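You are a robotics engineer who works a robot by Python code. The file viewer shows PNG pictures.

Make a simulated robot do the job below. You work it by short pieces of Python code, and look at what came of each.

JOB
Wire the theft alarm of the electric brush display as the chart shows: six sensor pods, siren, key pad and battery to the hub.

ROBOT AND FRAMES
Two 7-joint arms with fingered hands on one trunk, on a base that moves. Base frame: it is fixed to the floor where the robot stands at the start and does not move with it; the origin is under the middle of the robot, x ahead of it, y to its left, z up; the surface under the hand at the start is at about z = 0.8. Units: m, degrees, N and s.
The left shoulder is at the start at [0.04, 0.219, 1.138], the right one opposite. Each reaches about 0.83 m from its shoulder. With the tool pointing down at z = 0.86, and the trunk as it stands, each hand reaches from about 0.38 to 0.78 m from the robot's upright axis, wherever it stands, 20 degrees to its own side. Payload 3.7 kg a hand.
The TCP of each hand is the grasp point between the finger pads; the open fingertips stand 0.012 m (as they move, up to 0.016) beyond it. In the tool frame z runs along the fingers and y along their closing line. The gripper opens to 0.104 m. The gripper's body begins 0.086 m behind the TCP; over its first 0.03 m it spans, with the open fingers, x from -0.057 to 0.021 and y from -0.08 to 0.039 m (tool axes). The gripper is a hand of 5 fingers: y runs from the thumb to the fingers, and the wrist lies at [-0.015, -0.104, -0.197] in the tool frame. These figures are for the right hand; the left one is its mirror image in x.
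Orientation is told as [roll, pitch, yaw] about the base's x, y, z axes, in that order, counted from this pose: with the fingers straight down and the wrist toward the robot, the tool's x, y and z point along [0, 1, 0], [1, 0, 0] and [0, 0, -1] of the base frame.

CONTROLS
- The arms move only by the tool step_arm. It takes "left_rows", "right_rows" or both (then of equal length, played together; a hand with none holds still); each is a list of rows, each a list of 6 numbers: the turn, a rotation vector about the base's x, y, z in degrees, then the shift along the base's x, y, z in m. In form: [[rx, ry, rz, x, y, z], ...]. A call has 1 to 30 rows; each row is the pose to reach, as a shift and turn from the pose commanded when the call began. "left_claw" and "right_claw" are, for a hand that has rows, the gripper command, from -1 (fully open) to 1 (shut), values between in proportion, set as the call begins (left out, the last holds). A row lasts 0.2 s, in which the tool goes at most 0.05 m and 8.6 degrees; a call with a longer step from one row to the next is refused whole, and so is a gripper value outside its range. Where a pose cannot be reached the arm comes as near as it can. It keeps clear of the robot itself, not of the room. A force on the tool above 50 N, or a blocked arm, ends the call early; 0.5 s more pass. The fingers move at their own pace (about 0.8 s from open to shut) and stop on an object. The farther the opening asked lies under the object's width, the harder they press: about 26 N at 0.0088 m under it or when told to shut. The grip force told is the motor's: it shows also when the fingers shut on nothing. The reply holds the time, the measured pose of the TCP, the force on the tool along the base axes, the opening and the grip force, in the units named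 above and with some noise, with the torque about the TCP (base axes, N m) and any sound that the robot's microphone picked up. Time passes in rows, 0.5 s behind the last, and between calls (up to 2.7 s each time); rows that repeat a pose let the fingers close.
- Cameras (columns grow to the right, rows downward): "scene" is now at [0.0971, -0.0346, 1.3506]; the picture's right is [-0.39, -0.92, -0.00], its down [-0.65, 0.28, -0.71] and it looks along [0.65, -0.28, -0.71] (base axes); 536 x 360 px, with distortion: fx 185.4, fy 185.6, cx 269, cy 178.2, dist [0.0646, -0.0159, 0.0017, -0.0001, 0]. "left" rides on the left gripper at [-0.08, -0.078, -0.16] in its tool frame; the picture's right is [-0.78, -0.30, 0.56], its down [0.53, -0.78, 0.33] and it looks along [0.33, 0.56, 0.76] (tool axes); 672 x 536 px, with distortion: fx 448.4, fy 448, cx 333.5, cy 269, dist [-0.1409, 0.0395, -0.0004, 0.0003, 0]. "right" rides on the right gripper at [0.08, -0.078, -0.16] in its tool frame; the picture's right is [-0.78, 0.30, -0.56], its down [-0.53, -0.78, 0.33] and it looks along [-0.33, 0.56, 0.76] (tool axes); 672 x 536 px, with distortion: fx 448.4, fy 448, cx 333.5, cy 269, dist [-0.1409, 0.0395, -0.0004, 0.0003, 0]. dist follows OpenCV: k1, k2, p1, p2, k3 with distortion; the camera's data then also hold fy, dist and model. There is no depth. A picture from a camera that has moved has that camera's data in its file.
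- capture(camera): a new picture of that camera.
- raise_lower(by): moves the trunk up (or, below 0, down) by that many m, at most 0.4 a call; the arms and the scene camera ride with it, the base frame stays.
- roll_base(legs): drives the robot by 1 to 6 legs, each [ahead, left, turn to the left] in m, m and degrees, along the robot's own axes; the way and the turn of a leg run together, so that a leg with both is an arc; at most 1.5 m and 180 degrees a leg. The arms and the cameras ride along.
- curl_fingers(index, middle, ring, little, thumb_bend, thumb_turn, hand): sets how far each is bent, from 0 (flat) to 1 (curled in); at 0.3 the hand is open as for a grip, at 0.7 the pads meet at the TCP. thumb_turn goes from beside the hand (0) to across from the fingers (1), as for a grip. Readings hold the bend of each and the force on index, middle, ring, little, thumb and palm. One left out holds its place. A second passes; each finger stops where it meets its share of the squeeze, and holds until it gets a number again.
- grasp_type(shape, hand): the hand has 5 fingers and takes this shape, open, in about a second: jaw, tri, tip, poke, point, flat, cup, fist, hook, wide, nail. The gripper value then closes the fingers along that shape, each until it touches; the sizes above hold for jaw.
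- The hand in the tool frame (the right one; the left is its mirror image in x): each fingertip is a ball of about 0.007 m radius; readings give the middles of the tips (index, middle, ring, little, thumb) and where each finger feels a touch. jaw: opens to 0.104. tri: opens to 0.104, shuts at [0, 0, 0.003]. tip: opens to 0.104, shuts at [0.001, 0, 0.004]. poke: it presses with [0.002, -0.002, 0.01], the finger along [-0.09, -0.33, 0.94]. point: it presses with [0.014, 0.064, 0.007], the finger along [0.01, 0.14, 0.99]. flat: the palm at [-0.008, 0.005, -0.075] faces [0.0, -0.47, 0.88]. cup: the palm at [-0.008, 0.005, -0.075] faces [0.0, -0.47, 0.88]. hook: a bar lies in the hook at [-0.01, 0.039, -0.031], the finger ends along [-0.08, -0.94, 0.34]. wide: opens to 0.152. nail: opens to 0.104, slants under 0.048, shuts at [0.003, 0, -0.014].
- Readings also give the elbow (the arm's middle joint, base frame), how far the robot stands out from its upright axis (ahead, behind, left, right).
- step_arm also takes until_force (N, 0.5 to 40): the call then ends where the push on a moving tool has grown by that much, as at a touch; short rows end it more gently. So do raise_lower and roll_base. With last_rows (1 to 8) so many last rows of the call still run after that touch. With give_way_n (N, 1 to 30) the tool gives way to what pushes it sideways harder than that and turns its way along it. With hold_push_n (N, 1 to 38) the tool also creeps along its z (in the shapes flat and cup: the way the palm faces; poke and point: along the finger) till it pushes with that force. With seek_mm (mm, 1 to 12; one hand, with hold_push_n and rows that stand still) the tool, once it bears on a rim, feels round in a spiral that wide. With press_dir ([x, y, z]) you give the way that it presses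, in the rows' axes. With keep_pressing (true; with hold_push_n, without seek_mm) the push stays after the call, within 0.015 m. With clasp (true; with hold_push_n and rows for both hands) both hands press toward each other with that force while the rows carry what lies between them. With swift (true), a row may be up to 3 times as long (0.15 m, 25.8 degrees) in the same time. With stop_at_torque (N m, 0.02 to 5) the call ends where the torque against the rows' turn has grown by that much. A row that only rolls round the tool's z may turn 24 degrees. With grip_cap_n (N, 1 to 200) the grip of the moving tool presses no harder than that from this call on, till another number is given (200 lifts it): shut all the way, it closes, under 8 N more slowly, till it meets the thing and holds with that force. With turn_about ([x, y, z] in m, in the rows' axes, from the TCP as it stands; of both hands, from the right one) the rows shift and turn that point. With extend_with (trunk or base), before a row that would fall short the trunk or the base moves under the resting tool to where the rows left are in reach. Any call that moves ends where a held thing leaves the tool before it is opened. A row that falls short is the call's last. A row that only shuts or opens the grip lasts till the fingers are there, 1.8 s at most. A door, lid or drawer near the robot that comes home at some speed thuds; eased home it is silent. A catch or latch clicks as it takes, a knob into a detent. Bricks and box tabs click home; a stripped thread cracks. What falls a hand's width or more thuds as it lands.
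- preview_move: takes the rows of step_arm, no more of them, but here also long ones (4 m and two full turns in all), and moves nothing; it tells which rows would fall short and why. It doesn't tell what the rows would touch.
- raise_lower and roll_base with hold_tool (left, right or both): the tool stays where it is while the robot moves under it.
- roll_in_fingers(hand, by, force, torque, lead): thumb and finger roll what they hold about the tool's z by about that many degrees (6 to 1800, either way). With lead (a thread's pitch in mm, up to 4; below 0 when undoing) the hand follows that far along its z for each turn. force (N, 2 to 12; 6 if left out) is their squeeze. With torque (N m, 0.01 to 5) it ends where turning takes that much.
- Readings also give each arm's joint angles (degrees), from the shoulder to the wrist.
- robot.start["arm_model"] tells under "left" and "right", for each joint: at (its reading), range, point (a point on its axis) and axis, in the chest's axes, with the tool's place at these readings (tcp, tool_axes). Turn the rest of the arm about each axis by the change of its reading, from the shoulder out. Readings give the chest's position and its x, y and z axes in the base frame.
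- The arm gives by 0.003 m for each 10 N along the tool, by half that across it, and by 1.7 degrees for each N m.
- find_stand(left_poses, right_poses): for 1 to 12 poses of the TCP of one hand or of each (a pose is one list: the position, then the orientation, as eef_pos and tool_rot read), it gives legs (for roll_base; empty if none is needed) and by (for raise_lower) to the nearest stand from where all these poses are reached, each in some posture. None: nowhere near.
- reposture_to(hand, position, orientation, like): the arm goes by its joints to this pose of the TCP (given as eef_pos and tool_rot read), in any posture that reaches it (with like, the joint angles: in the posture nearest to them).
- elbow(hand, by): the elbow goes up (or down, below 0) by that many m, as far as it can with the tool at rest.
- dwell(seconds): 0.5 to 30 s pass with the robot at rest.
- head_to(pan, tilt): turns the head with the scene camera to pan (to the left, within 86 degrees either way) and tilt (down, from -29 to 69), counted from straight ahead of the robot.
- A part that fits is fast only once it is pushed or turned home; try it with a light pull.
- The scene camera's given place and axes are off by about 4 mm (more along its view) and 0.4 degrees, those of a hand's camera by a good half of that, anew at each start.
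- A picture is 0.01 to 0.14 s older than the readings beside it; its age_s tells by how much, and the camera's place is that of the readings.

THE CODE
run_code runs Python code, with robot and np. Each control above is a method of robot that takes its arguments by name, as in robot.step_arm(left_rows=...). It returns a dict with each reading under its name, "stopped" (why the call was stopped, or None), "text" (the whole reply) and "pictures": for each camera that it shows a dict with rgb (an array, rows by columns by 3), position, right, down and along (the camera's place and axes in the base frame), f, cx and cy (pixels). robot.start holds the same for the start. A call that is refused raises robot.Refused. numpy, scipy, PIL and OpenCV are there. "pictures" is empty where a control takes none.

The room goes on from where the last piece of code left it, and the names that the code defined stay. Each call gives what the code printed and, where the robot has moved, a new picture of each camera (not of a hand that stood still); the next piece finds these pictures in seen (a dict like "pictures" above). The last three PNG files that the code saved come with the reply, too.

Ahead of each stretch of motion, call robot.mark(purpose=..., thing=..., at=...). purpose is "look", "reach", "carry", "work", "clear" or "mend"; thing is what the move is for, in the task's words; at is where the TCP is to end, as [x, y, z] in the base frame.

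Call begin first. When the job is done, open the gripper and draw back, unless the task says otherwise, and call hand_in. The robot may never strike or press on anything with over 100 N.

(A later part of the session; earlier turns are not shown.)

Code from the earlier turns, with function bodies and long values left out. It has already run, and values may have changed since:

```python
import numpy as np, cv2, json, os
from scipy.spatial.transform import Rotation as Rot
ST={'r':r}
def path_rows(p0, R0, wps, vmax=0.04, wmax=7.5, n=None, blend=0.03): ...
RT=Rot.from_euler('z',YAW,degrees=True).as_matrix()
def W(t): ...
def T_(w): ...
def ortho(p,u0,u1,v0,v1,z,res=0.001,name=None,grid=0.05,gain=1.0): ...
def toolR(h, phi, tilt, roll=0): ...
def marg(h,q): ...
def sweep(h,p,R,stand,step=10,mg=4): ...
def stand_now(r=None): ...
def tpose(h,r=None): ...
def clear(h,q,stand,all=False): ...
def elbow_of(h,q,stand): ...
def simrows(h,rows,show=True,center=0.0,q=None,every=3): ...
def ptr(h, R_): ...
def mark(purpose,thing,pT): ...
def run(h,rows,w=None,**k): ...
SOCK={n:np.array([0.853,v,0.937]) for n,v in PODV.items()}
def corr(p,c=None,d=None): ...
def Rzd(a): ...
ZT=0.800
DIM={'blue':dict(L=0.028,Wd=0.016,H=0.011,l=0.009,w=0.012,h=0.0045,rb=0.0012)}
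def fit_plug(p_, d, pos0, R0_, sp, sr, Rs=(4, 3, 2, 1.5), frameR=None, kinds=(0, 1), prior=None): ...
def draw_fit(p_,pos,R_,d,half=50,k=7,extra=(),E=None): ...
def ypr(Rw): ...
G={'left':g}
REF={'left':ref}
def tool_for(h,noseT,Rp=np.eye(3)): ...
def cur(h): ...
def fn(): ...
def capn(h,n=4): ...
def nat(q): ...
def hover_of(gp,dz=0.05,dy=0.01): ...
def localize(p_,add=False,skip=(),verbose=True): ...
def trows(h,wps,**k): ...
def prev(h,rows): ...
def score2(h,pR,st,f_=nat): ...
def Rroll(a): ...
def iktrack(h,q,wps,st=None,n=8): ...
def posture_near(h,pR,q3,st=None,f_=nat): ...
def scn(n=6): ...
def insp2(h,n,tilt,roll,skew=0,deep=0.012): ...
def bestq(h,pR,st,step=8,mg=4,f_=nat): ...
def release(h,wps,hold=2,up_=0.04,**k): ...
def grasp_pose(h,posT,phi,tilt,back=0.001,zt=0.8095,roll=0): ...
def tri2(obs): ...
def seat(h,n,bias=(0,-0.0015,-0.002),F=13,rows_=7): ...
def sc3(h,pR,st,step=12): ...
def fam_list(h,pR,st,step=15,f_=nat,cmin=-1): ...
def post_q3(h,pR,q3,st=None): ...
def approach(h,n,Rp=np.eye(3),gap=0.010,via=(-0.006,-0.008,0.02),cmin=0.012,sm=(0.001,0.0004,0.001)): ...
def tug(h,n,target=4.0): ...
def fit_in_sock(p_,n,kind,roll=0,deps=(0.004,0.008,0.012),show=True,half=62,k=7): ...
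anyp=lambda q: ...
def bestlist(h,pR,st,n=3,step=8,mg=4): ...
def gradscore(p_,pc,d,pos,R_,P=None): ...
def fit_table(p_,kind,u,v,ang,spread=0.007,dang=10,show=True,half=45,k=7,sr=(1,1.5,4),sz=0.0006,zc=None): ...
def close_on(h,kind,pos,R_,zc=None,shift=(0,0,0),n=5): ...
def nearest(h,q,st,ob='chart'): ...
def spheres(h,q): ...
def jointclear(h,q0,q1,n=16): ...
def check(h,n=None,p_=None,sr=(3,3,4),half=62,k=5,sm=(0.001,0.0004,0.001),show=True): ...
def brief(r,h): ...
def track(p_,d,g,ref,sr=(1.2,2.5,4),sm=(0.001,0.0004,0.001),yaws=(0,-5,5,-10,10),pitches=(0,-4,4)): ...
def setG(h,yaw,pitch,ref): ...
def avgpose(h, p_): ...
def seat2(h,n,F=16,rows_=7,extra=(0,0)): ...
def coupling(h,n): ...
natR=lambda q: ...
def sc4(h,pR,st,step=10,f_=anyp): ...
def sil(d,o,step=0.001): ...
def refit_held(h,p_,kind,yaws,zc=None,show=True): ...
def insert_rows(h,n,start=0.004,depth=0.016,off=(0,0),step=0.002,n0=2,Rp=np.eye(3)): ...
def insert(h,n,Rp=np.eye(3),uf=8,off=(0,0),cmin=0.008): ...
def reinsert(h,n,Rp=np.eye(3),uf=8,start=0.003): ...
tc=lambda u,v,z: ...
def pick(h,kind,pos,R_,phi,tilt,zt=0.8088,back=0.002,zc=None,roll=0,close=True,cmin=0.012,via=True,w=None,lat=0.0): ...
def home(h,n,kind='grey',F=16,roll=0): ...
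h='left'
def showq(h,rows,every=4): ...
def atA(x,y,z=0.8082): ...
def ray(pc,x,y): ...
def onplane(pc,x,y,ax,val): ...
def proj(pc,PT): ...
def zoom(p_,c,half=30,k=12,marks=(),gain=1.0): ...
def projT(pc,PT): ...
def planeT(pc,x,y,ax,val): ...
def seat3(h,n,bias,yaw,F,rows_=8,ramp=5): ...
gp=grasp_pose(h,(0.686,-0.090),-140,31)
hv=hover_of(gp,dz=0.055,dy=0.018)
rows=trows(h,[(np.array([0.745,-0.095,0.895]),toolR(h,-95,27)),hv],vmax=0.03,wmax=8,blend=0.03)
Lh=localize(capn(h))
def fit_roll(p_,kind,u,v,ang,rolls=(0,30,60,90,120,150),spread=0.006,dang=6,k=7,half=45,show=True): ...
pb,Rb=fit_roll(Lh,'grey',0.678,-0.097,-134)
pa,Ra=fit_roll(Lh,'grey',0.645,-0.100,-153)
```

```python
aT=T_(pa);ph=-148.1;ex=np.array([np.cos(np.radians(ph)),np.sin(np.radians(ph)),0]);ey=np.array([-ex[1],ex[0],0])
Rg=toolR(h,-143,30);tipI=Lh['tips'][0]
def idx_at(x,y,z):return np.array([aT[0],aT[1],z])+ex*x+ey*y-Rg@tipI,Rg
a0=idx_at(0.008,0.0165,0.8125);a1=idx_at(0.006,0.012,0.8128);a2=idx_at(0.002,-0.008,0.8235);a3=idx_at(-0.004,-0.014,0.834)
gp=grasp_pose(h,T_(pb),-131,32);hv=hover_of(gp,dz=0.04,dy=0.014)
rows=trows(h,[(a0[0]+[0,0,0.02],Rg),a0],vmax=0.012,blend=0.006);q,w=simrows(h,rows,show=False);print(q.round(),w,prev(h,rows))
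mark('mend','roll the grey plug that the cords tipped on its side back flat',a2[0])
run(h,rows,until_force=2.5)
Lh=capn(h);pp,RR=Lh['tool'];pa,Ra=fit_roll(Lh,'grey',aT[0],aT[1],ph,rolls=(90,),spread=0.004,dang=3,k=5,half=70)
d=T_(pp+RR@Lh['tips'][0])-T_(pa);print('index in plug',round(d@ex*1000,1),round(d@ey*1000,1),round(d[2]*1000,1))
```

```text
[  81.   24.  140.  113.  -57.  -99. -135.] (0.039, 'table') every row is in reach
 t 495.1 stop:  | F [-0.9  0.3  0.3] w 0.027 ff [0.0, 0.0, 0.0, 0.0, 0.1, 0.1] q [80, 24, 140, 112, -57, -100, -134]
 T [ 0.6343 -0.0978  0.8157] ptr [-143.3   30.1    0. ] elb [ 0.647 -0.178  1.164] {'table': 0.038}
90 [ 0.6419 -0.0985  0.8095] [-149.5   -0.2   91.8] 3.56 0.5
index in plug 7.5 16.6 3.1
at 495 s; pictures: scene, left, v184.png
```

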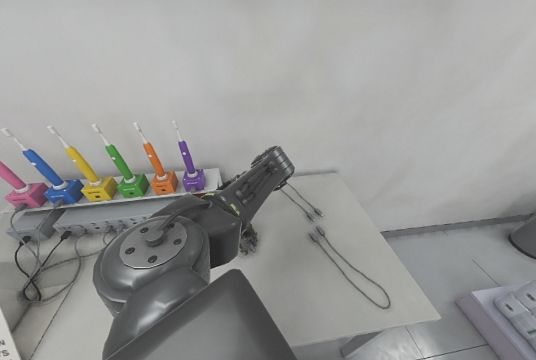

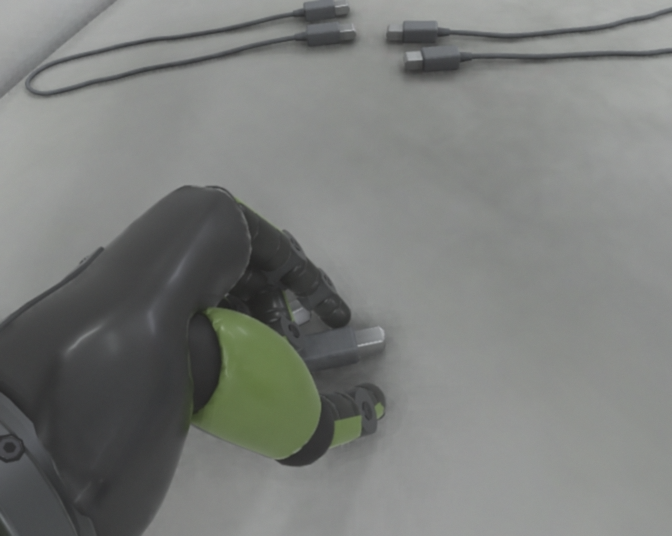

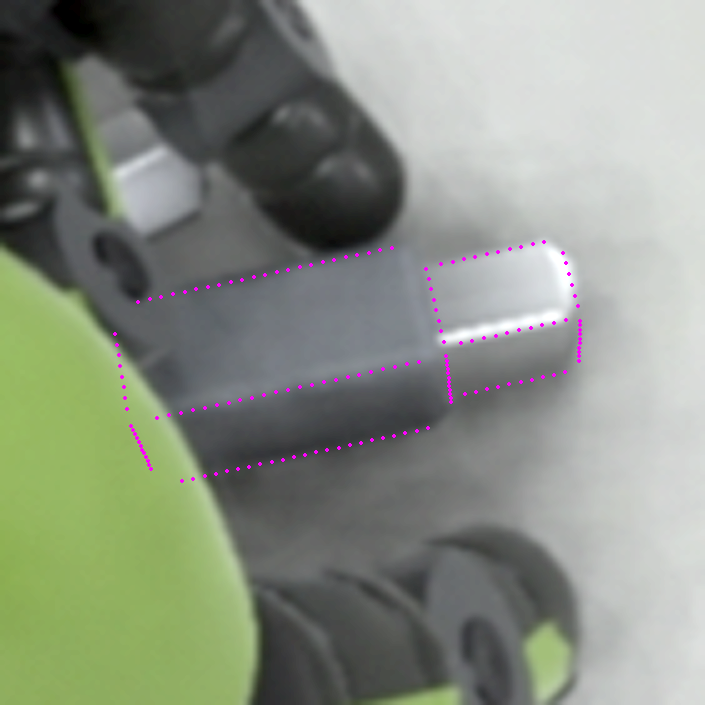

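```python
aT=T_(pa)
a1=idx_at(0.007,0.012,0.8128);a2=idx_at(0.003,-0.009,0.8235);a3=idx_at(-0.002,-0.016,0.834)
rows1=trows(h,[a1,a2,a3],vmax=0.005,blend=0.003)
p0,R0_=cur(h)
rest=path_rows(W(a3[0]),RT@a3[1],[(W(a3[0]+[0.012,0.006,0.018]),RT@a3[1]),(W(hv[0]),RT@hv[1])],vmax=0.018,blend=0.01)
def chain(rows1,rest):
    a=rows1[-1];Ra_=Rot.from_rotvec(a[:3],degrees=True)
    return rows1+[[*map(float,(Rot.from_rotvec(b[:3],degrees=True)*Ra_).as_rotvec(degrees=True)),*map(float,np.add(a[3:],b[3:]))] for b in rest]
rows=chain(rows1,rest);print(len(rows));q,w=simrows(h,rows,show=False);print(q.round(),w,prev(h,rows))
run(h,rows)
Lh=localize(capn(h))
ortho(corr(Lh),0.60,0.74,-0.16,-0.02,0.806,0.0002,fn(),grid=0.01)
```

```text
17
[  84.   31.  135.  111.  -57. -101. -124.] (0.038, 'table') every row is in reach
 t 498.7 stop:  | F [-0.4  0.2  0.4] w 0.027 ff [0.0, 0.0, 0.0, 0.0, 0.0, 0.1] q [86, 34, 136, 111, -60, -98, -125]
 T [ 0.687  -0.0711  0.8452] ptr [-131.2   32.    -0.1] elb [ 0.672 -0.138  1.194] {}
no sockets seen
at 499 s; pictures: scene, left, v185.png
```

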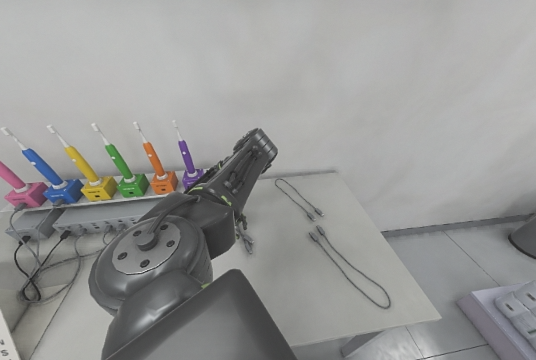

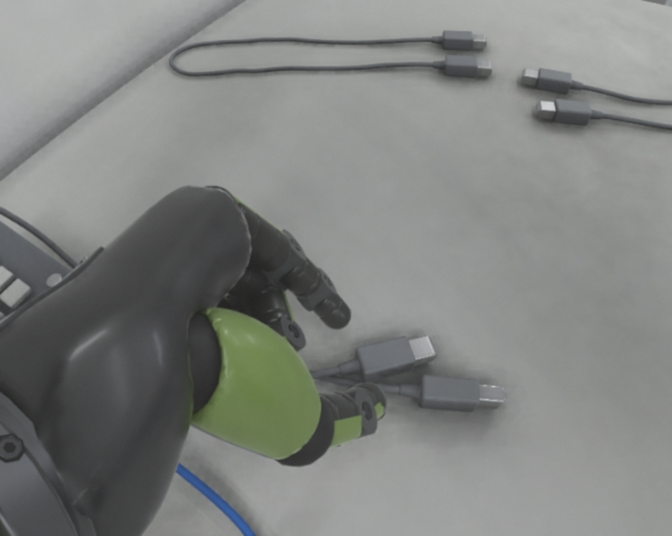

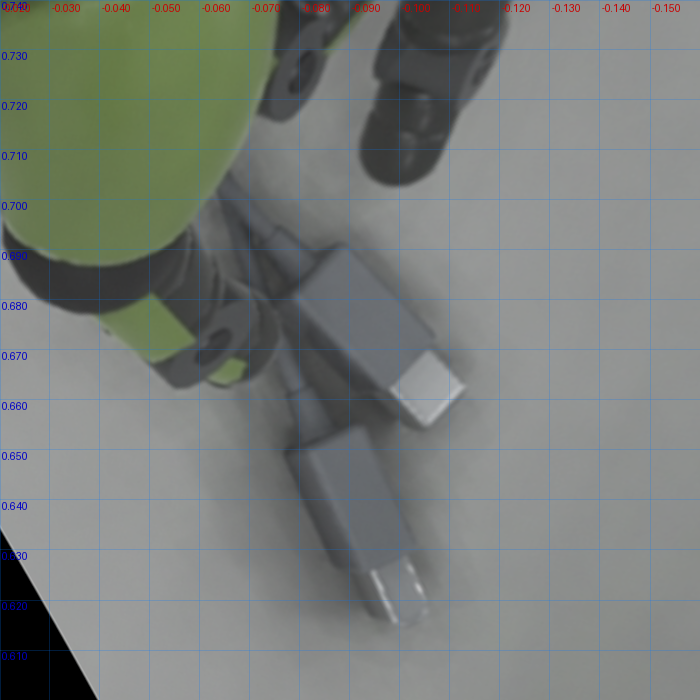

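```python
pb,Rb=fit_roll(Lh,'grey',0.6765,-0.0915,-135,rolls=(0,165))
pa,Ra=fit_roll(Lh,'grey',0.640,-0.089,-154,rolls=(90,),show=False)
zoom(Lh,(410,370),80,6)
print('a in b',((pa-pb)@(RT@Rzd(ypr(Rb)[0]))*1000).round(1))
```

```text
0 [ 0.6762 -0.0902  0.8062] [-132.9   -8.6    0.3] 4.55 0.62
165 [ 0.6791 -0.0932  0.8058] [-136.    -7.5  161.2] 4.33 0.5
90 [ 0.6401 -0.0885  0.8073] [-153.5   -3.5   91.8] 4.14 0.58
a in b [ 23.3 -27.6   1.1]
at 499 s; pictures: v186.png, v187.png
```

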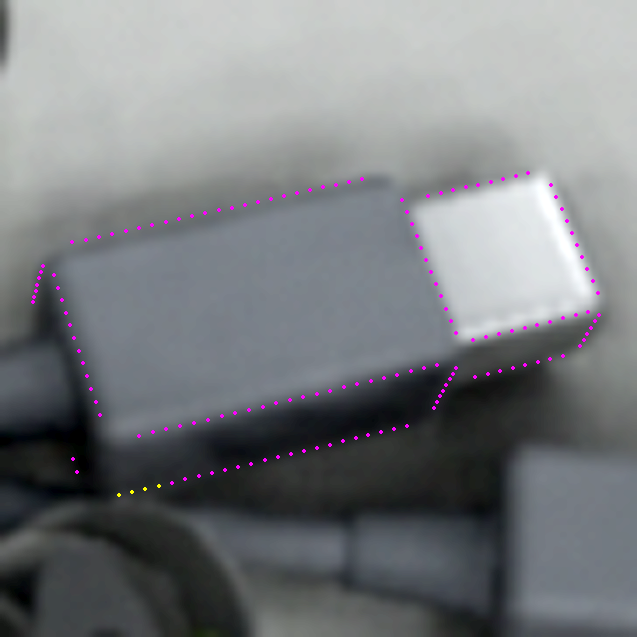

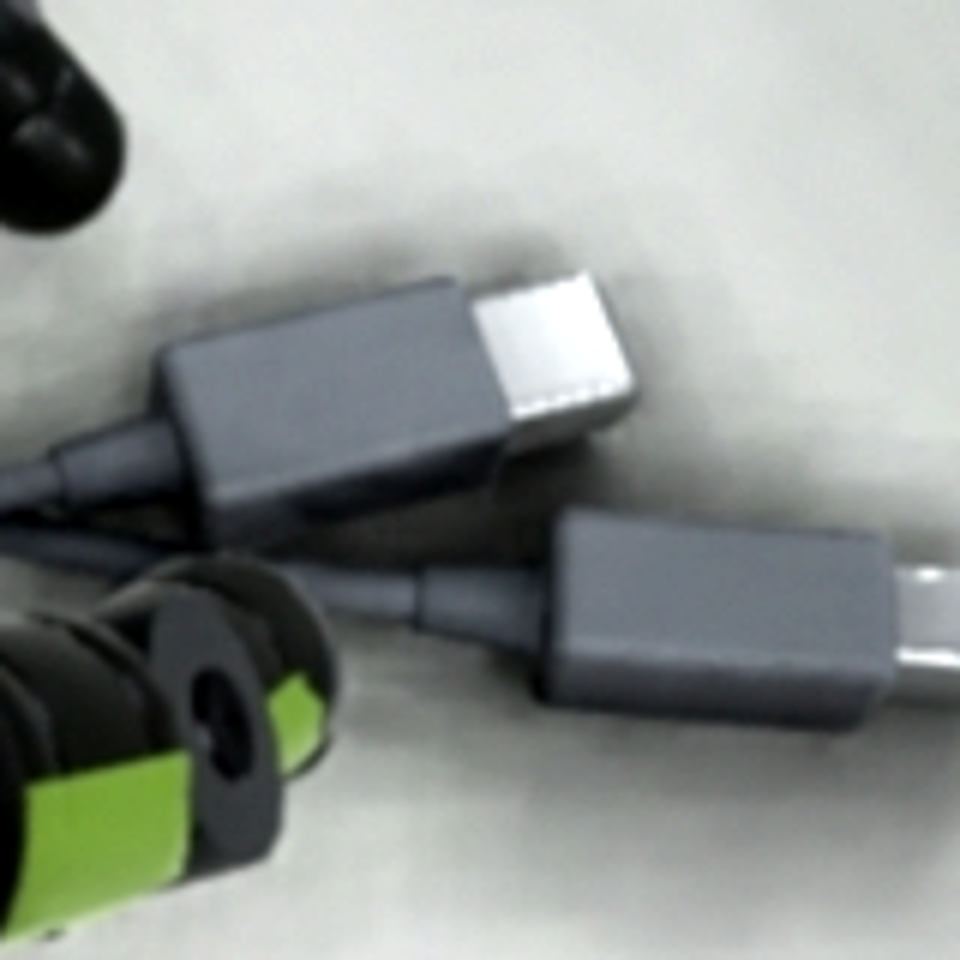

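```python
mark('reach','grey lead by the key pad, first plug',T_(pb))
pos,R_=pick(h,'grey',pb,Rb,-133.5,26,zt=0.8098,back=0.001,zc=0.807,w=0.023,lat=0.0025,close=False)
```

```text
sim [  85.   28.  140.  112.  -53.  -92. -130.] (0.038, 'table')
 t 501.1 stop:  | F [0.2 0.2 0.9] w 0.0247 ff [0.1, 0.1, 0.1, 0.0, 1.3, 0.1] q [85, 29, 141, 111, -53, -92, -130]
 T [ 0.6817 -0.0892  0.8144] ptr [-133.3   26.1    0.2] elb [ 0.663 -0.158  1.182] {'table': 0.039}
plug [ 0.6779 -0.0924  0.8059] [-132.3   -2.4   -3.5] 3.66 0.46
tips in plug [[-1.6, 18.3, 6.6], [-2.4, -18.5, 4.8]]
NOT CLOSING 0.0055242205583459925
at 501 s; pictures: scene, left, v188.png
```

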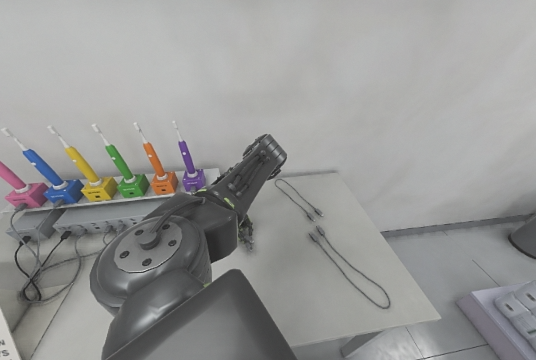

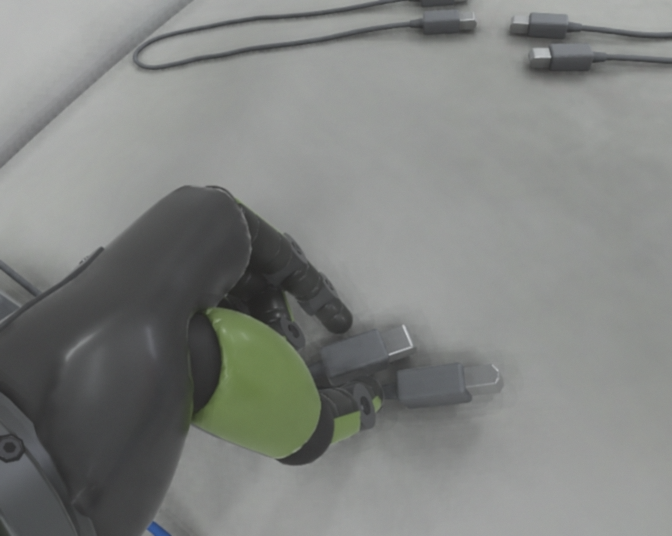

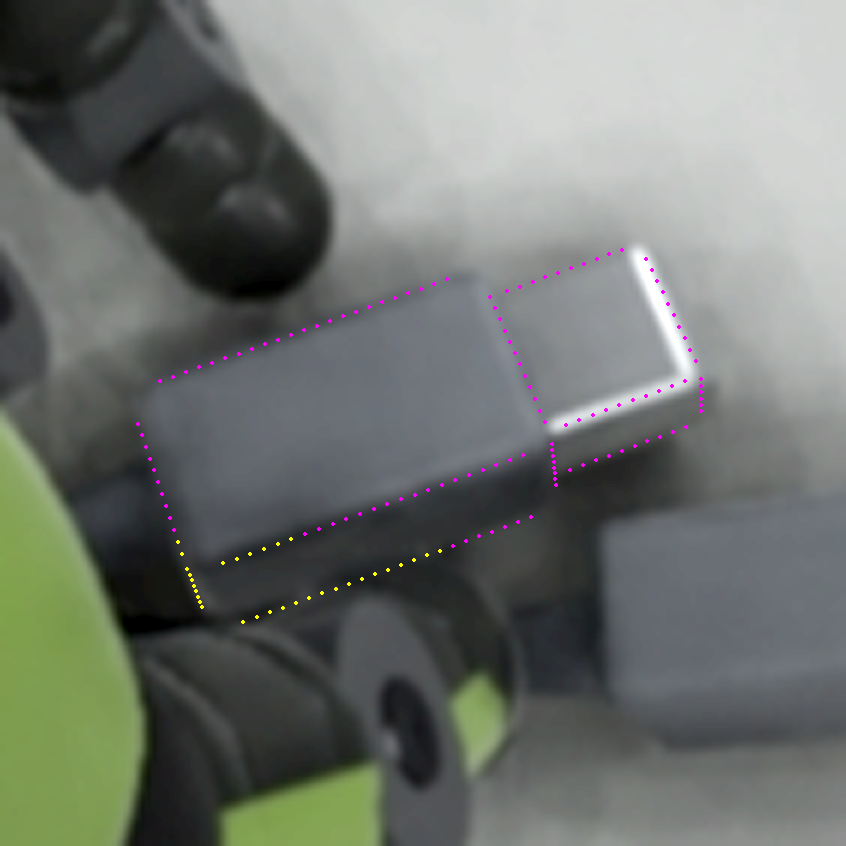

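```python
ph=-133;ex=np.array([np.cos(np.radians(ph)),np.sin(np.radians(ph)),0]);ey=np.array([-ex[1],ex[0],0])
d1=-0.001*ex+0.002*ey+[0,0,0.0015];d2=-0.002*ex+0.0045*ey+[0,0,0.0005];d3=-0.002*ex+0.005*ey+[0,0,-0.0014]
rows=[[0,0,0,*map(float,W(d))] for d in (d1,d2,d3)]
run(h,rows)
Lh=capn(h);pos,R_=fit_table(Lh,'grey',T_(pos)[0],T_(pos)[1],-132.5,spread=0.004,dang=2.5,show=True,zc=0.8063,sr=(4,4,4),half=70,k=6)
pp,RR=Lh['tool'];print(((pp+Lh['tips'][[0,4]]@RR.T-pos)@R_*1000).round(1).tolist())
```

```text
t 502.2 stop:  | F [-0.7 -0.6  1.8] w 0.0249 ff [0.0, 0.0, 0.1, 0.1, 0.9, 0.0] q [85, 29, 140, 110, -53, -91, -129]
 T [ 0.6852 -0.0919  0.8147] ptr [-133.2   26.     0.2] elb [ 0.662 -0.158  1.188] {'table': 0.038}
plug [ 0.6799 -0.0927  0.8061] [-132.8   -0.3   -3.1] 3.55 0.43
[[-2.0, 21.3, 5.4], [-1.4, -17.2, 4.8]]
at 502 s; pictures: scene, left, v189.png
```

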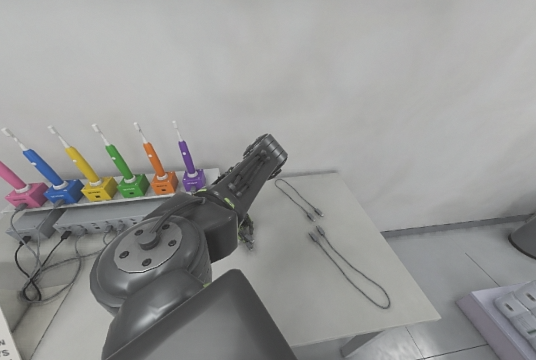

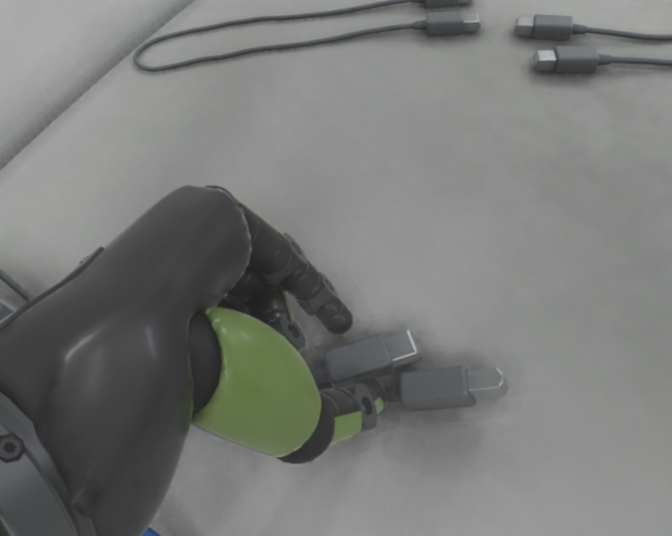

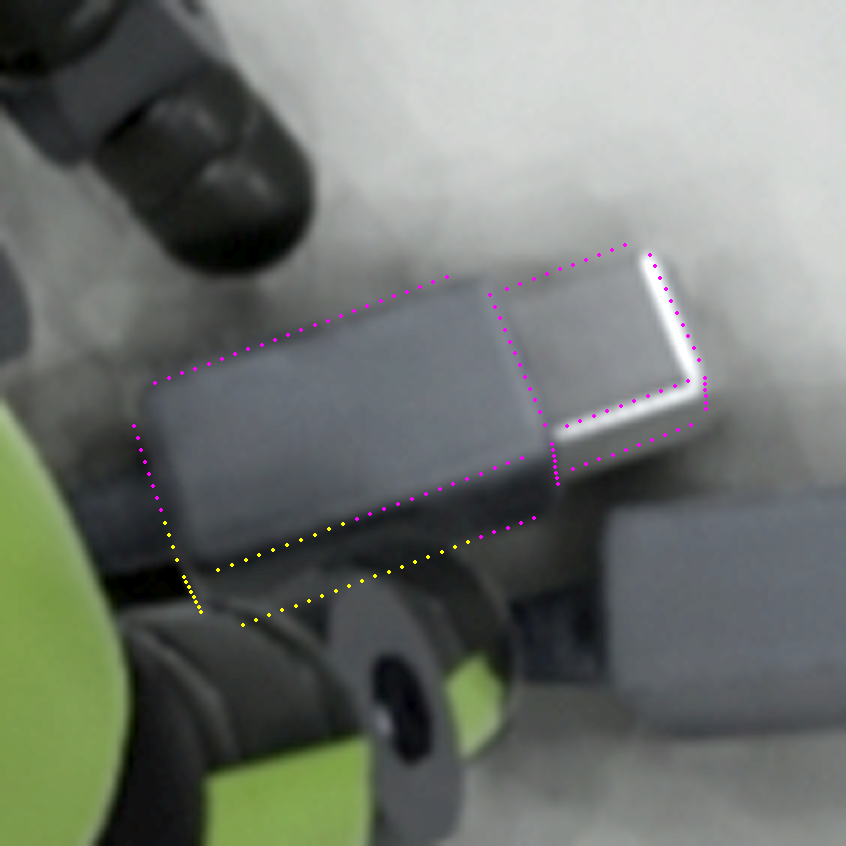

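```python
close_on(h,'grey',pos,R_,zc=0.8063,shift=(0,0,-0.0005));print(REF[h],ST['r']['left_touch'])
```

```text
t 504.5 stop:  | F [-0.3  0.3  1.5] w 0.0064 ff [24.8, 0.0, 0.0, 0.0, 24.0, 0.0] q [85, 29, 140, 110, -53, -92, -130]
 T [ 0.6841 -0.0923  0.8137] ptr [-133.1   26.     0.3] elb [ 0.665 -0.16   1.184] {'table': 0.038}
held [ 0.6789 -0.0912  0.8063] [-130.5    0.     0.7] 0.32 ref [-0.9 -0.1  4.7] [2.8 2.1 0.4]
[-0.0009 -0.0001  0.0047] [[-0.0012, 0.0035, 0.0045], None, None, None, [-0.0013, -0.012, 0.0023]]
at 504 s; pictures: scene, left, v190.png
```

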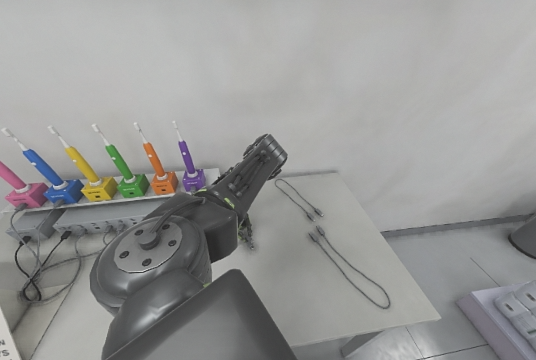

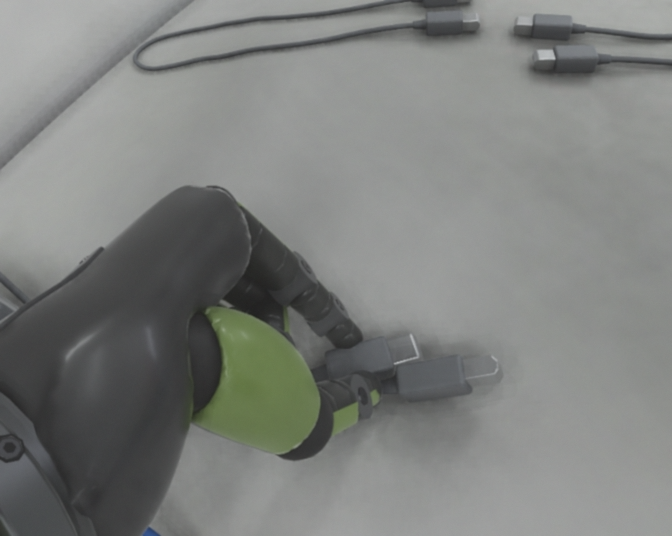

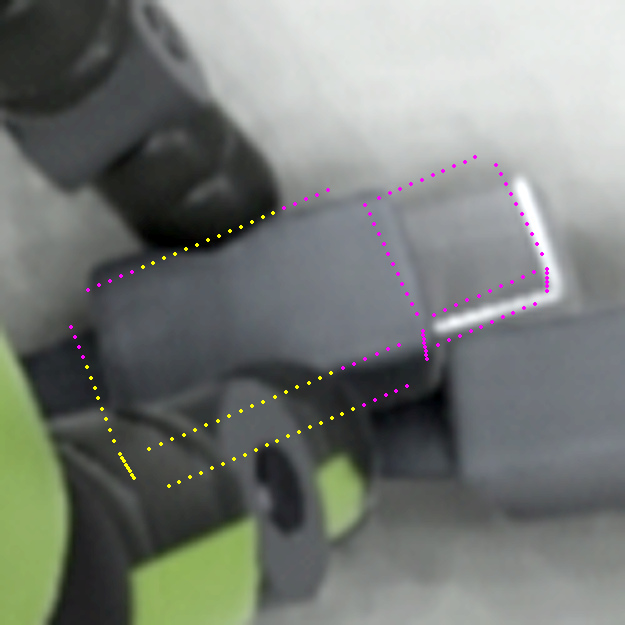

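```python
Lh=capn(h);refit_held(h,Lh,'grey',np.arange(-146,-133,3.0),zc=0.8063)
```

```text
held [ 0.6789 -0.0912  0.807 ] [-135.1    0.6   -0.1] 0.38 ref [-0.8 -0.2  3.9] [-1.8  2.6 -0.3]
at 504 s; pictures: v191.png
```

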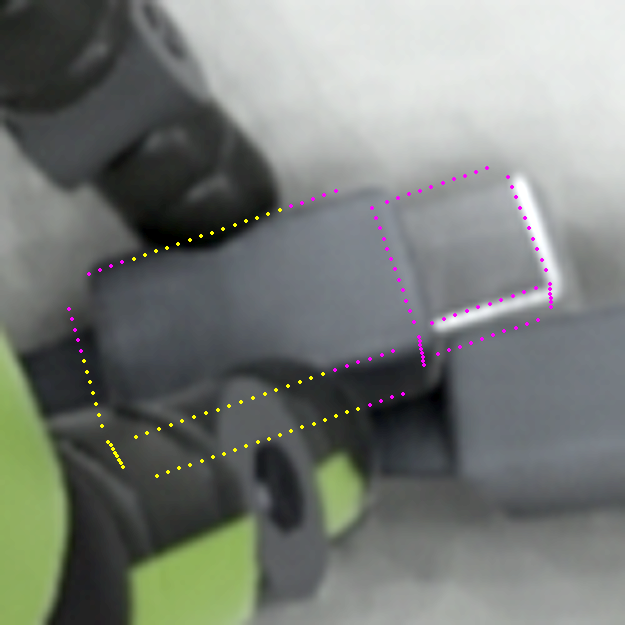

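```python
REF[h]=np.array([-0.0025,0,0.0042])
p0,R0=tpose(h)
mark('carry','grey lead to the orange pod',tool_for(h,SOCK['orange']-[0.01,0,0])[0])
rows=trows(h,[(p0+[0.002,0.001,0.015],R0),(p0+[0.016,0.008,0.045],Rzd(8)@R0)],vmax=0.014,blend=0.006)
run(h,rows)
Lh=capn(h);check(h,None,Lh,sm=(0.002,0.0004,0.001))
```

```text
t 506.1 stop:  | F [0.3 0.3 0.3] w 0.0067 ff [13.1, 0.0, 0.1, 0.0, 13.1, 0.1] q [92, 29, 134, 117, -52, -92, -124]
 T [ 0.7008 -0.0849  0.8574] ptr [-125.1   26.     0.3] elb [ 0.665 -0.162  1.221] {}
fit 0.73 ypr [-134.3    0.6    0.7] nose-sock mm [ 0.6766 -0.1026  0.8478] in pinch [-9.2  2.6  0.7] [-2.4 12.4  4.7] [ -1.8 -12.5   5.8]
at 506 s; pictures: scene, left, v192.png
```

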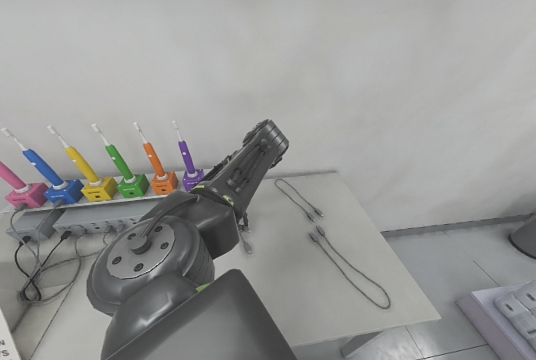

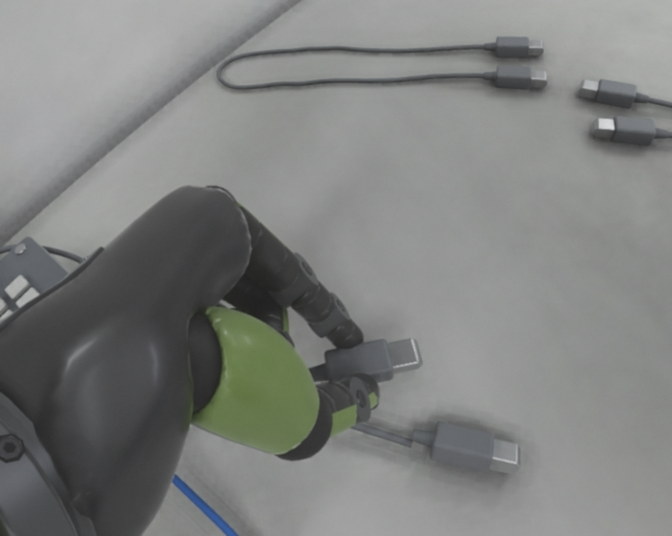

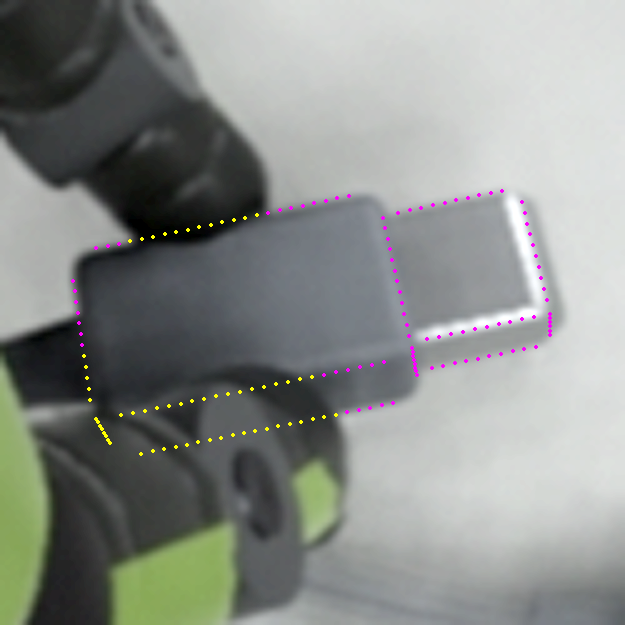

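```python
REF[h]=np.array([-0.0022,0,0.0046])
setG_=G[h]
pre=(SOCK['orange']+[-0.056,0.0,0.014],toolR(h,3,29));print(pre[0],tool_for(h,SOCK['orange']-[0.028,0,-0.008])[0].round(3),ptr(h,tool_for(h,SOCK['orange'])[1]))
wps=[(np.array([0.745,-0.06,0.90]),toolR(h,-72,25)),(np.array([0.758,0.02,0.945]),toolR(h,-18,24)),(np.array([0.755,0.125,0.968]),toolR(h,3,26)),pre]
rows=trows(h,wps,vmax=0.026,wmax=7.5,blend=0.035);print(len(rows))
q=showq(h,rows,every=3)
```

```text
[0.8009 0.2124 0.9498] [0.799 0.216 0.953] [ 9.1517 25.3029 -0.3161]
24
0 [ 0.702 -0.084  0.859] [  93.   29.  134.  118.  -51.  -92. -124.] 0.0 elb [ 0.67 -0.16  1.22] {}
3 [ 0.72  -0.075  0.876] [  99.   29.  135.  126.  -39.  -85. -117.] 0.0 elb [ 0.67 -0.16  1.26] {}
6 [ 0.739 -0.065  0.894] [ 108.   26.  137.  133.  -23.  -73. -109.] 0.0 elb [ 0.65 -0.17  1.3 ] {}
9 [ 0.749 -0.04   0.913] [ 114.   23.  139.  137.   -6.  -60. -102.] 0.0 elb [ 0.64 -0.17  1.33] {}
12 [ 0.755 -0.007  0.932] [119.  18. 138. 137.  11. -42. -96.] 0.0 elb [ 0.62 -0.18  1.36] {}
15 [0.758 0.042 0.951] [121.  15. 133. 134.  24. -24. -92.] 0.0 elb [ 0.6  -0.19  1.37] {}
18 [0.759 0.118 0.966] [124.  22. 124. 132.  25. -18. -91.] 0.0 elb [ 0.63 -0.15  1.38] {}
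21 [0.79  0.189 0.956] [127.  36. 117. 123.  19. -21. -93.] 0.0 elb [ 0.66 -0.08  1.37] {}
23 [0.802 0.211 0.951] [128.  40. 116. 119.  17. -21. -93.] 0.0 elb [ 0.67 -0.06  1.36] {'br_purple': 0.049}
(0.049, 'br_purple') every row is in reach
at 507 s; pictures: scene
```

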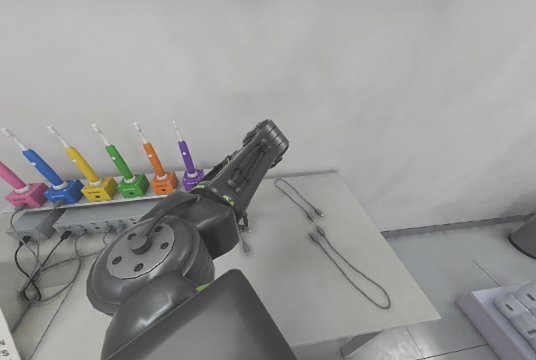

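```python
for pi in (0,3):
  for ya in (0,-8):
    Rp=Rzd(ya)@Rot.from_euler('y',-pi,degrees=True).as_matrix()
    pr=tool_for(h,SOCK['orange']+[0.012,0,0],Rp);q2,_=iktrack(h,q,[pr]);print(pi,ya,ptr(h,pr[1]).round(),q2.round(),clear(h,q2,stand_now(),True))
```

```text
0 0 [ 9. 25. -0.] [118.  39. 117. 106.  23.  -2. -92.] {'pod_orange': 0.015, 'br_orange': 0.033, 'pod_purple': 0.044, 'br_purple': -0.0}
0 -8 [ 1. 25. -0.] [126.  43. 115. 108.  15. -11. -96.] {'pod_orange': 0.018, 'br_orange': 0.035, 'br_purple': 0.009}
3 0 [ 9. 28. -1.] [119.  39. 118. 108.  24.  -7. -91.] {'pod_orange': 0.017, 'br_orange': 0.035, 'pod_purple': 0.045, 'br_purple': 0.007}
3 -8 [ 1. 28. -1.] [127.  44. 116. 110.  15. -16. -95.] {'pod_orange': 0.02, 'br_orange': 0.037, 'br_purple': 0.018}
at 507 s; pictures: none, as the robot has not moved
```

```python
gp=grasp_pose(h,(0.699,-0.108),-131,35,back=0.0,zt=0.8122)
rows=trows(h,[(gp[0]+[0,0,0.012],gp[1]),gp],vmax=0.011,wmax=4,blend=0.006);q,w=simrows(h,rows,show=False);print(q.round(),w,prev(h,rows),clear(h,q,stand_now(),True))
mark('mend','grip the grey plug anew with the lean that the pod needs',gp[0])
run(h,rows)
rows=[[0.]*6]+[[0,0,0,0,0,-0.0032]]*2
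run(h,rows,w=0.023)
Lh=capn(h);pos,R_=fit_table(Lh,'grey',0.6975,-0.110,-138,spread=0.005,dang=7.5,show=True,zc=0.8063,sr=(3,4,4),half=70,k=6)
pp,RR=Lh['tool'];print(((pp+Lh['tips'][[0,4]]@RR.T-pos)@R_*1000).round(1).tolist())
```

```text
[  84.   32.  142.  103.  -57.  -92. -120.] (0.028, 'row') every row is in reach {'table': 0.037, 'row': 0.028}
 t 508.3 stop:  | F [-0.  -0.2  0.1] w 0.0067 ff [13.1, 0.0, 0.0, 0.1, 13.1, 0.1] q [85, 33, 142, 103, -58, -92, -120]
 T [ 0.7003 -0.1084  0.8165] ptr [-131.    35.2    0.1] elb [ 0.672 -0.141  1.183] {'table': 0.037, 'row': 0.028}
 t 510.0 stop:  | F [-1.3  0.7  1.6] w 0.0241 ff [0.0, 0.1, 0.0, 0.0, 1.5, 0.0] q [84, 33, 142, 102, -58, -92, -120]
 T [ 0.6998 -0.1067  0.8128] ptr [-130.9   35.1    0. ] elb [ 0.67  -0.137  1.18 ] {'table': 0.033, 'row': 0.026}
plug [ 0.6937 -0.1065  0.8057] [-127.6   -7.3   -4.5] 4.39 0.61
[[0.7, 23.4, 4.6], [-2.4, -14.8, 2.6]]
at 510 s; pictures: scene, left, v193.png
```

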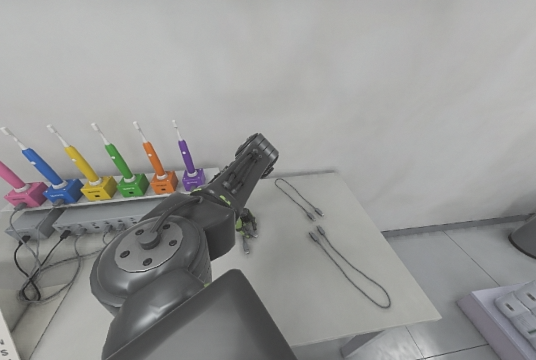

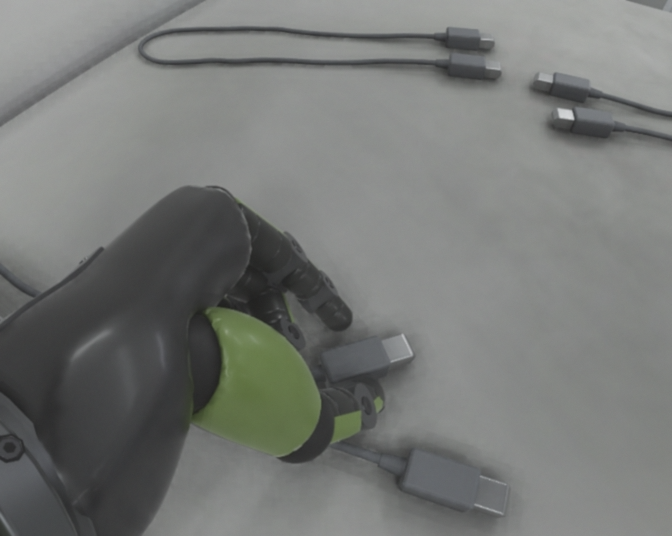

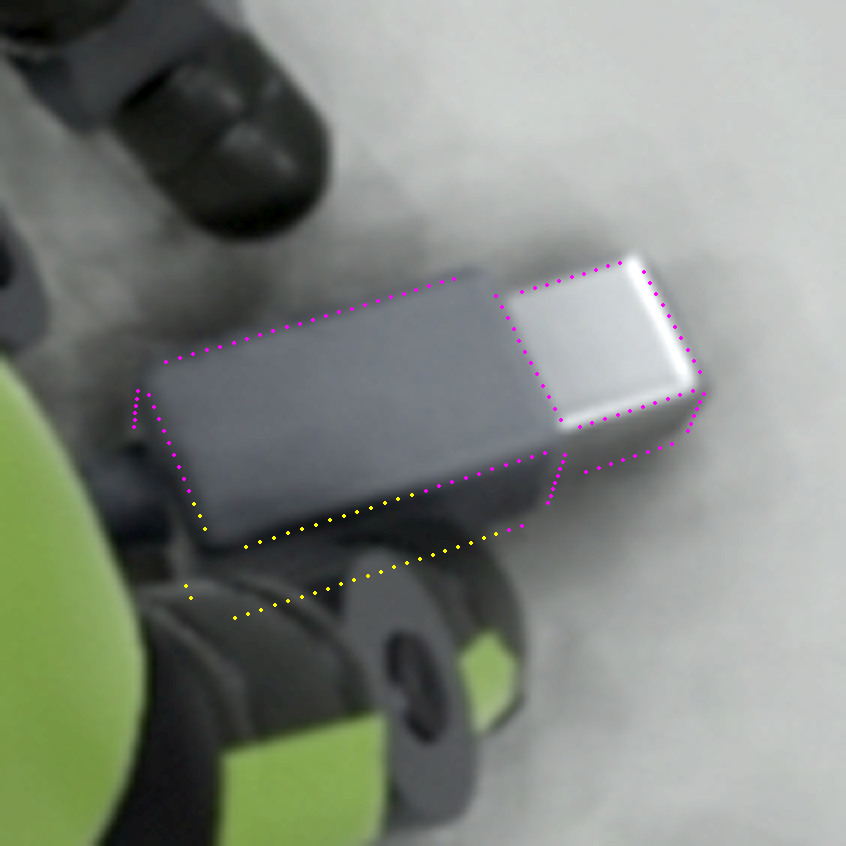

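```python
ph=-130;ey=np.array([-np.sin(np.radians(ph)),np.cos(np.radians(ph)),0])
close_on(h,'grey',pos,R_,zc=0.8065,shift=-0.002*ey+[0,0,0.0006]);print(REF[h],ST['r']['left_touch'])
```

```text
t 511.6 stop:  | F [-0.1  0.9  0.3] w 0.011 ff [24.6, 0.1, 0.0, 0.0, 24.6, 0.1] q [84, 33, 142, 103, -58, -92, -120]
 T [ 0.7    -0.1066  0.8135] ptr [-130.9   35.1   -0.1] elb [ 0.674 -0.142  1.181] {'table': 0.035, 'row': 0.028}
held [ 0.6982 -0.1084  0.8062] [-132.4   -0.1   -1.2] 0.48 ref [ 0.9 -0.3  4.4] [-1.5 -7.2 -1.3]
[ 0.0009 -0.0003  0.0044] [[-0.0015, 0.0078, 0.0041], None, None, None, [0.0002, -0.0084, 0.0016]]
at 512 s; pictures: scene, left, v194.png
```

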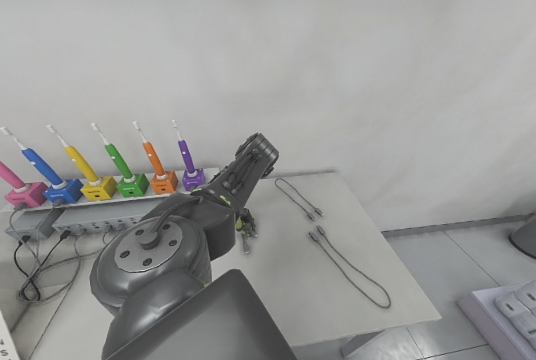

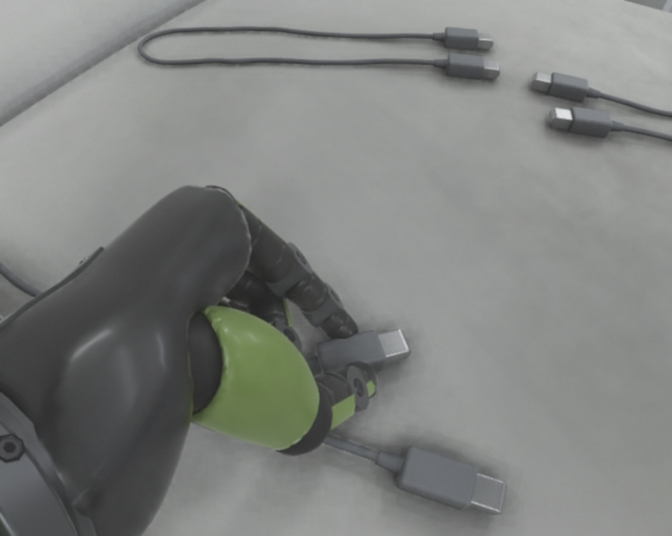

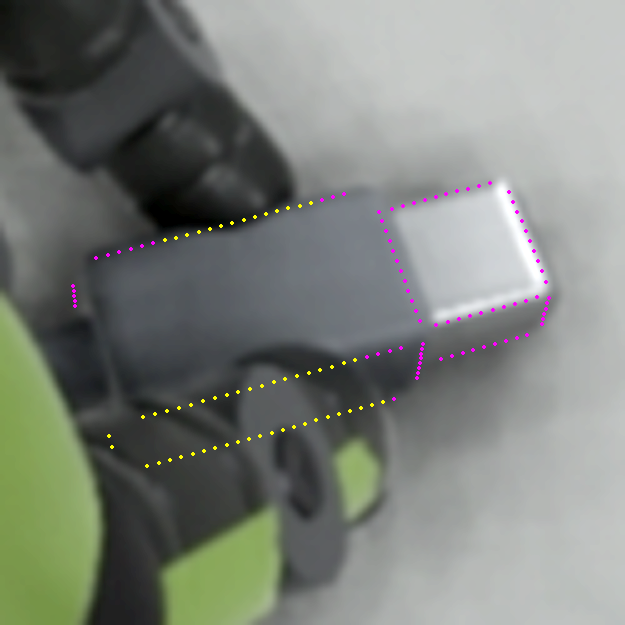

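```python
REF[h]=np.array([0.0,0,0.003])
Lh=capn(h);check(h,None,Lh,sm=(0.002,0.0004,0.001),show=False);check(h,None,Lh,sm=(0.002,0.0004,0.001))
pr=tool_for(h,SOCK['orange']-[0.026,0,-0.008]);print(pr[0].round(3),ptr(h,pr[1]))
p0,R0=tpose(h)
pre=(pr[0],toolR(h,0,36))
wps=[(p0+[0.012,0.004,0.045],Rzd(6)@R0),(np.array([0.76,-0.07,0.895]),toolR(h,-72,28)),(np.array([0.772,0.02,0.945]),toolR(h,-16,27)),(np.array([0.768,0.125,0.972]),toolR(h,3,30)),pre]
rows=trows(h,wps,vmax=0.028,wmax=7.8,blend=0.03);print(len(rows))
q=showq(h,rows,every=3)
```

```text
fit 0.5 ypr [-133.5   -2.2   -0.9] nose-sock mm [ 0.6801 -0.1279  0.8063] in pinch [-2.5 -9.4 -1.2] [ 0.8 11.7  2.9] [ -0.8 -12.7   3.6]
fit 0.58 ypr [-132.5   -7.5   -1.1] nose-sock mm [ 0.6809 -0.1282  0.8039] in pinch [ -1.5 -14.7  -1.3] [ 0.8 11.4  3.1] [ -1.3 -13.    3.5]
[0.802 0.212 0.949] [ 1.4948 42.6817  0.8936]
25
0 [ 0.702 -0.106  0.82 ] [  85.   33.  141.  104.  -57.  -92. -120.] 0.0 elb [ 0.67 -0.14  1.19] {'table': 0.041, 'row': 0.029}
3 [ 0.723 -0.094  0.868] [  96.   32.  135.  117.  -51.  -89. -114.] 0.0 elb [ 0.67 -0.14  1.24] {}
6 [ 0.743 -0.08   0.883] [ 104.   30.  136.  126.  -34.  -80. -108.] 0.0 elb [ 0.67 -0.15  1.27] {}
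9 [ 0.761 -0.062  0.9  ] [ 111.   25.  138.  133.  -14.  -66. -103.] 0.0 elb [ 0.65 -0.17  1.31] {}
12 [ 0.766 -0.025  0.92 ] [117.  22. 139. 136.   3. -52. -97.] 0.0 elb [ 0.63 -0.17  1.34] {}
15 [0.771 0.012 0.941] [120.  16. 137. 134.  20. -32. -92.] 0.0 elb [ 0.61 -0.19  1.36] {}
18 [0.77  0.085 0.962] [123.  19. 128. 133.  26. -23. -90.] 0.0 elb [ 0.62 -0.17  1.37] {}
21 [0.783 0.164 0.963] [127.  33. 120. 128.  20. -28. -90.] 0.0 elb [ 0.66 -0.1   1.37] {}
24 [0.803 0.214 0.95 ] [129.  44. 115. 122.  13. -35. -89.] 0.0 elb [ 0.68 -0.04  1.35] {}
(0.029, 'row') every row is in reach
at 512 s; pictures: scene, v195.png
```

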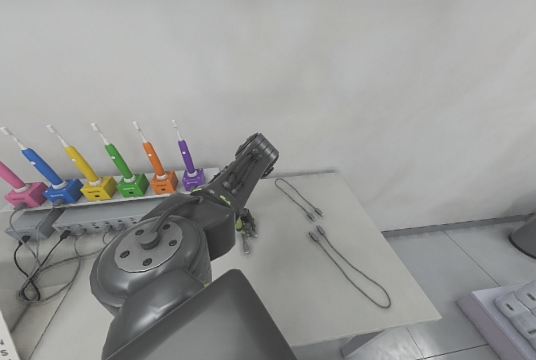

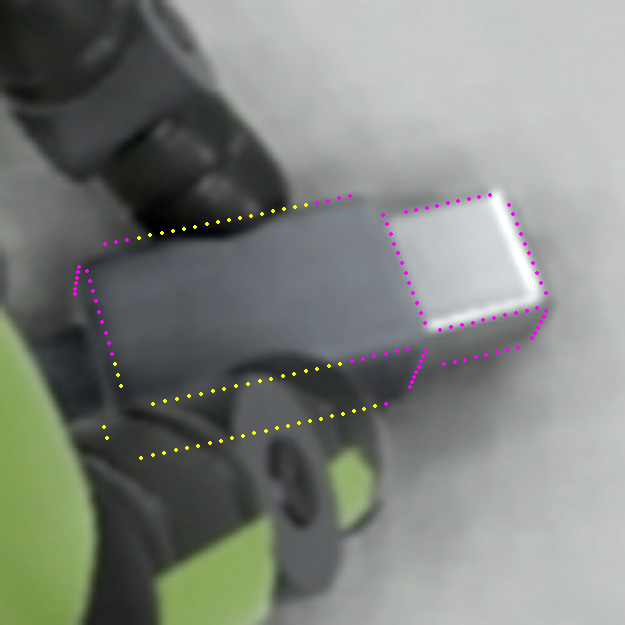

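```python
mark('carry','grey lead to the orange pod',pre[0])
run(h,rows)
Lh=localize(capn(h),add=True);check(h,'orange',Lh,show=False);check(h,'orange',Lh)
```

```text
t 517.9 stop:  | F [ 0.4 -0.8 -0.9] w 0.0107 ff [22.9, 0.0, 0.1, 0.1, 23.0, 0.0] q [129, 44, 116, 122, 12, -35, -88]
 T [0.8003 0.2149 0.948 ] ptr [ 0.1 36.  -0.2] elb [ 0.677 -0.041  1.351] {}
loc [-0.3 -1.2 -0.6] [-0.04  0.03 -0.01] {'yellow': 0.0, 'green': 0.0, 'orange': 0.1}
fit 0.77 ypr [ 4.3 -2.2 -1. ] nose-sock mm [-27.1   3.1   8.1] in pinch [  4.3 -10.2  -0.2] [ 1.1 12.2  1.6] [ -1.3 -11.7   3.4]
fit 0.79 ypr [ 3.6 -0.5 -1.1] nose-sock mm [-27.1   2.9   8.6] in pinch [ 3.6 -8.5 -0.4] [ 1.  12.1  1.9] [ -1.  -11.8   3.7]
at 518 s; pictures: scene, left, v196.png
```

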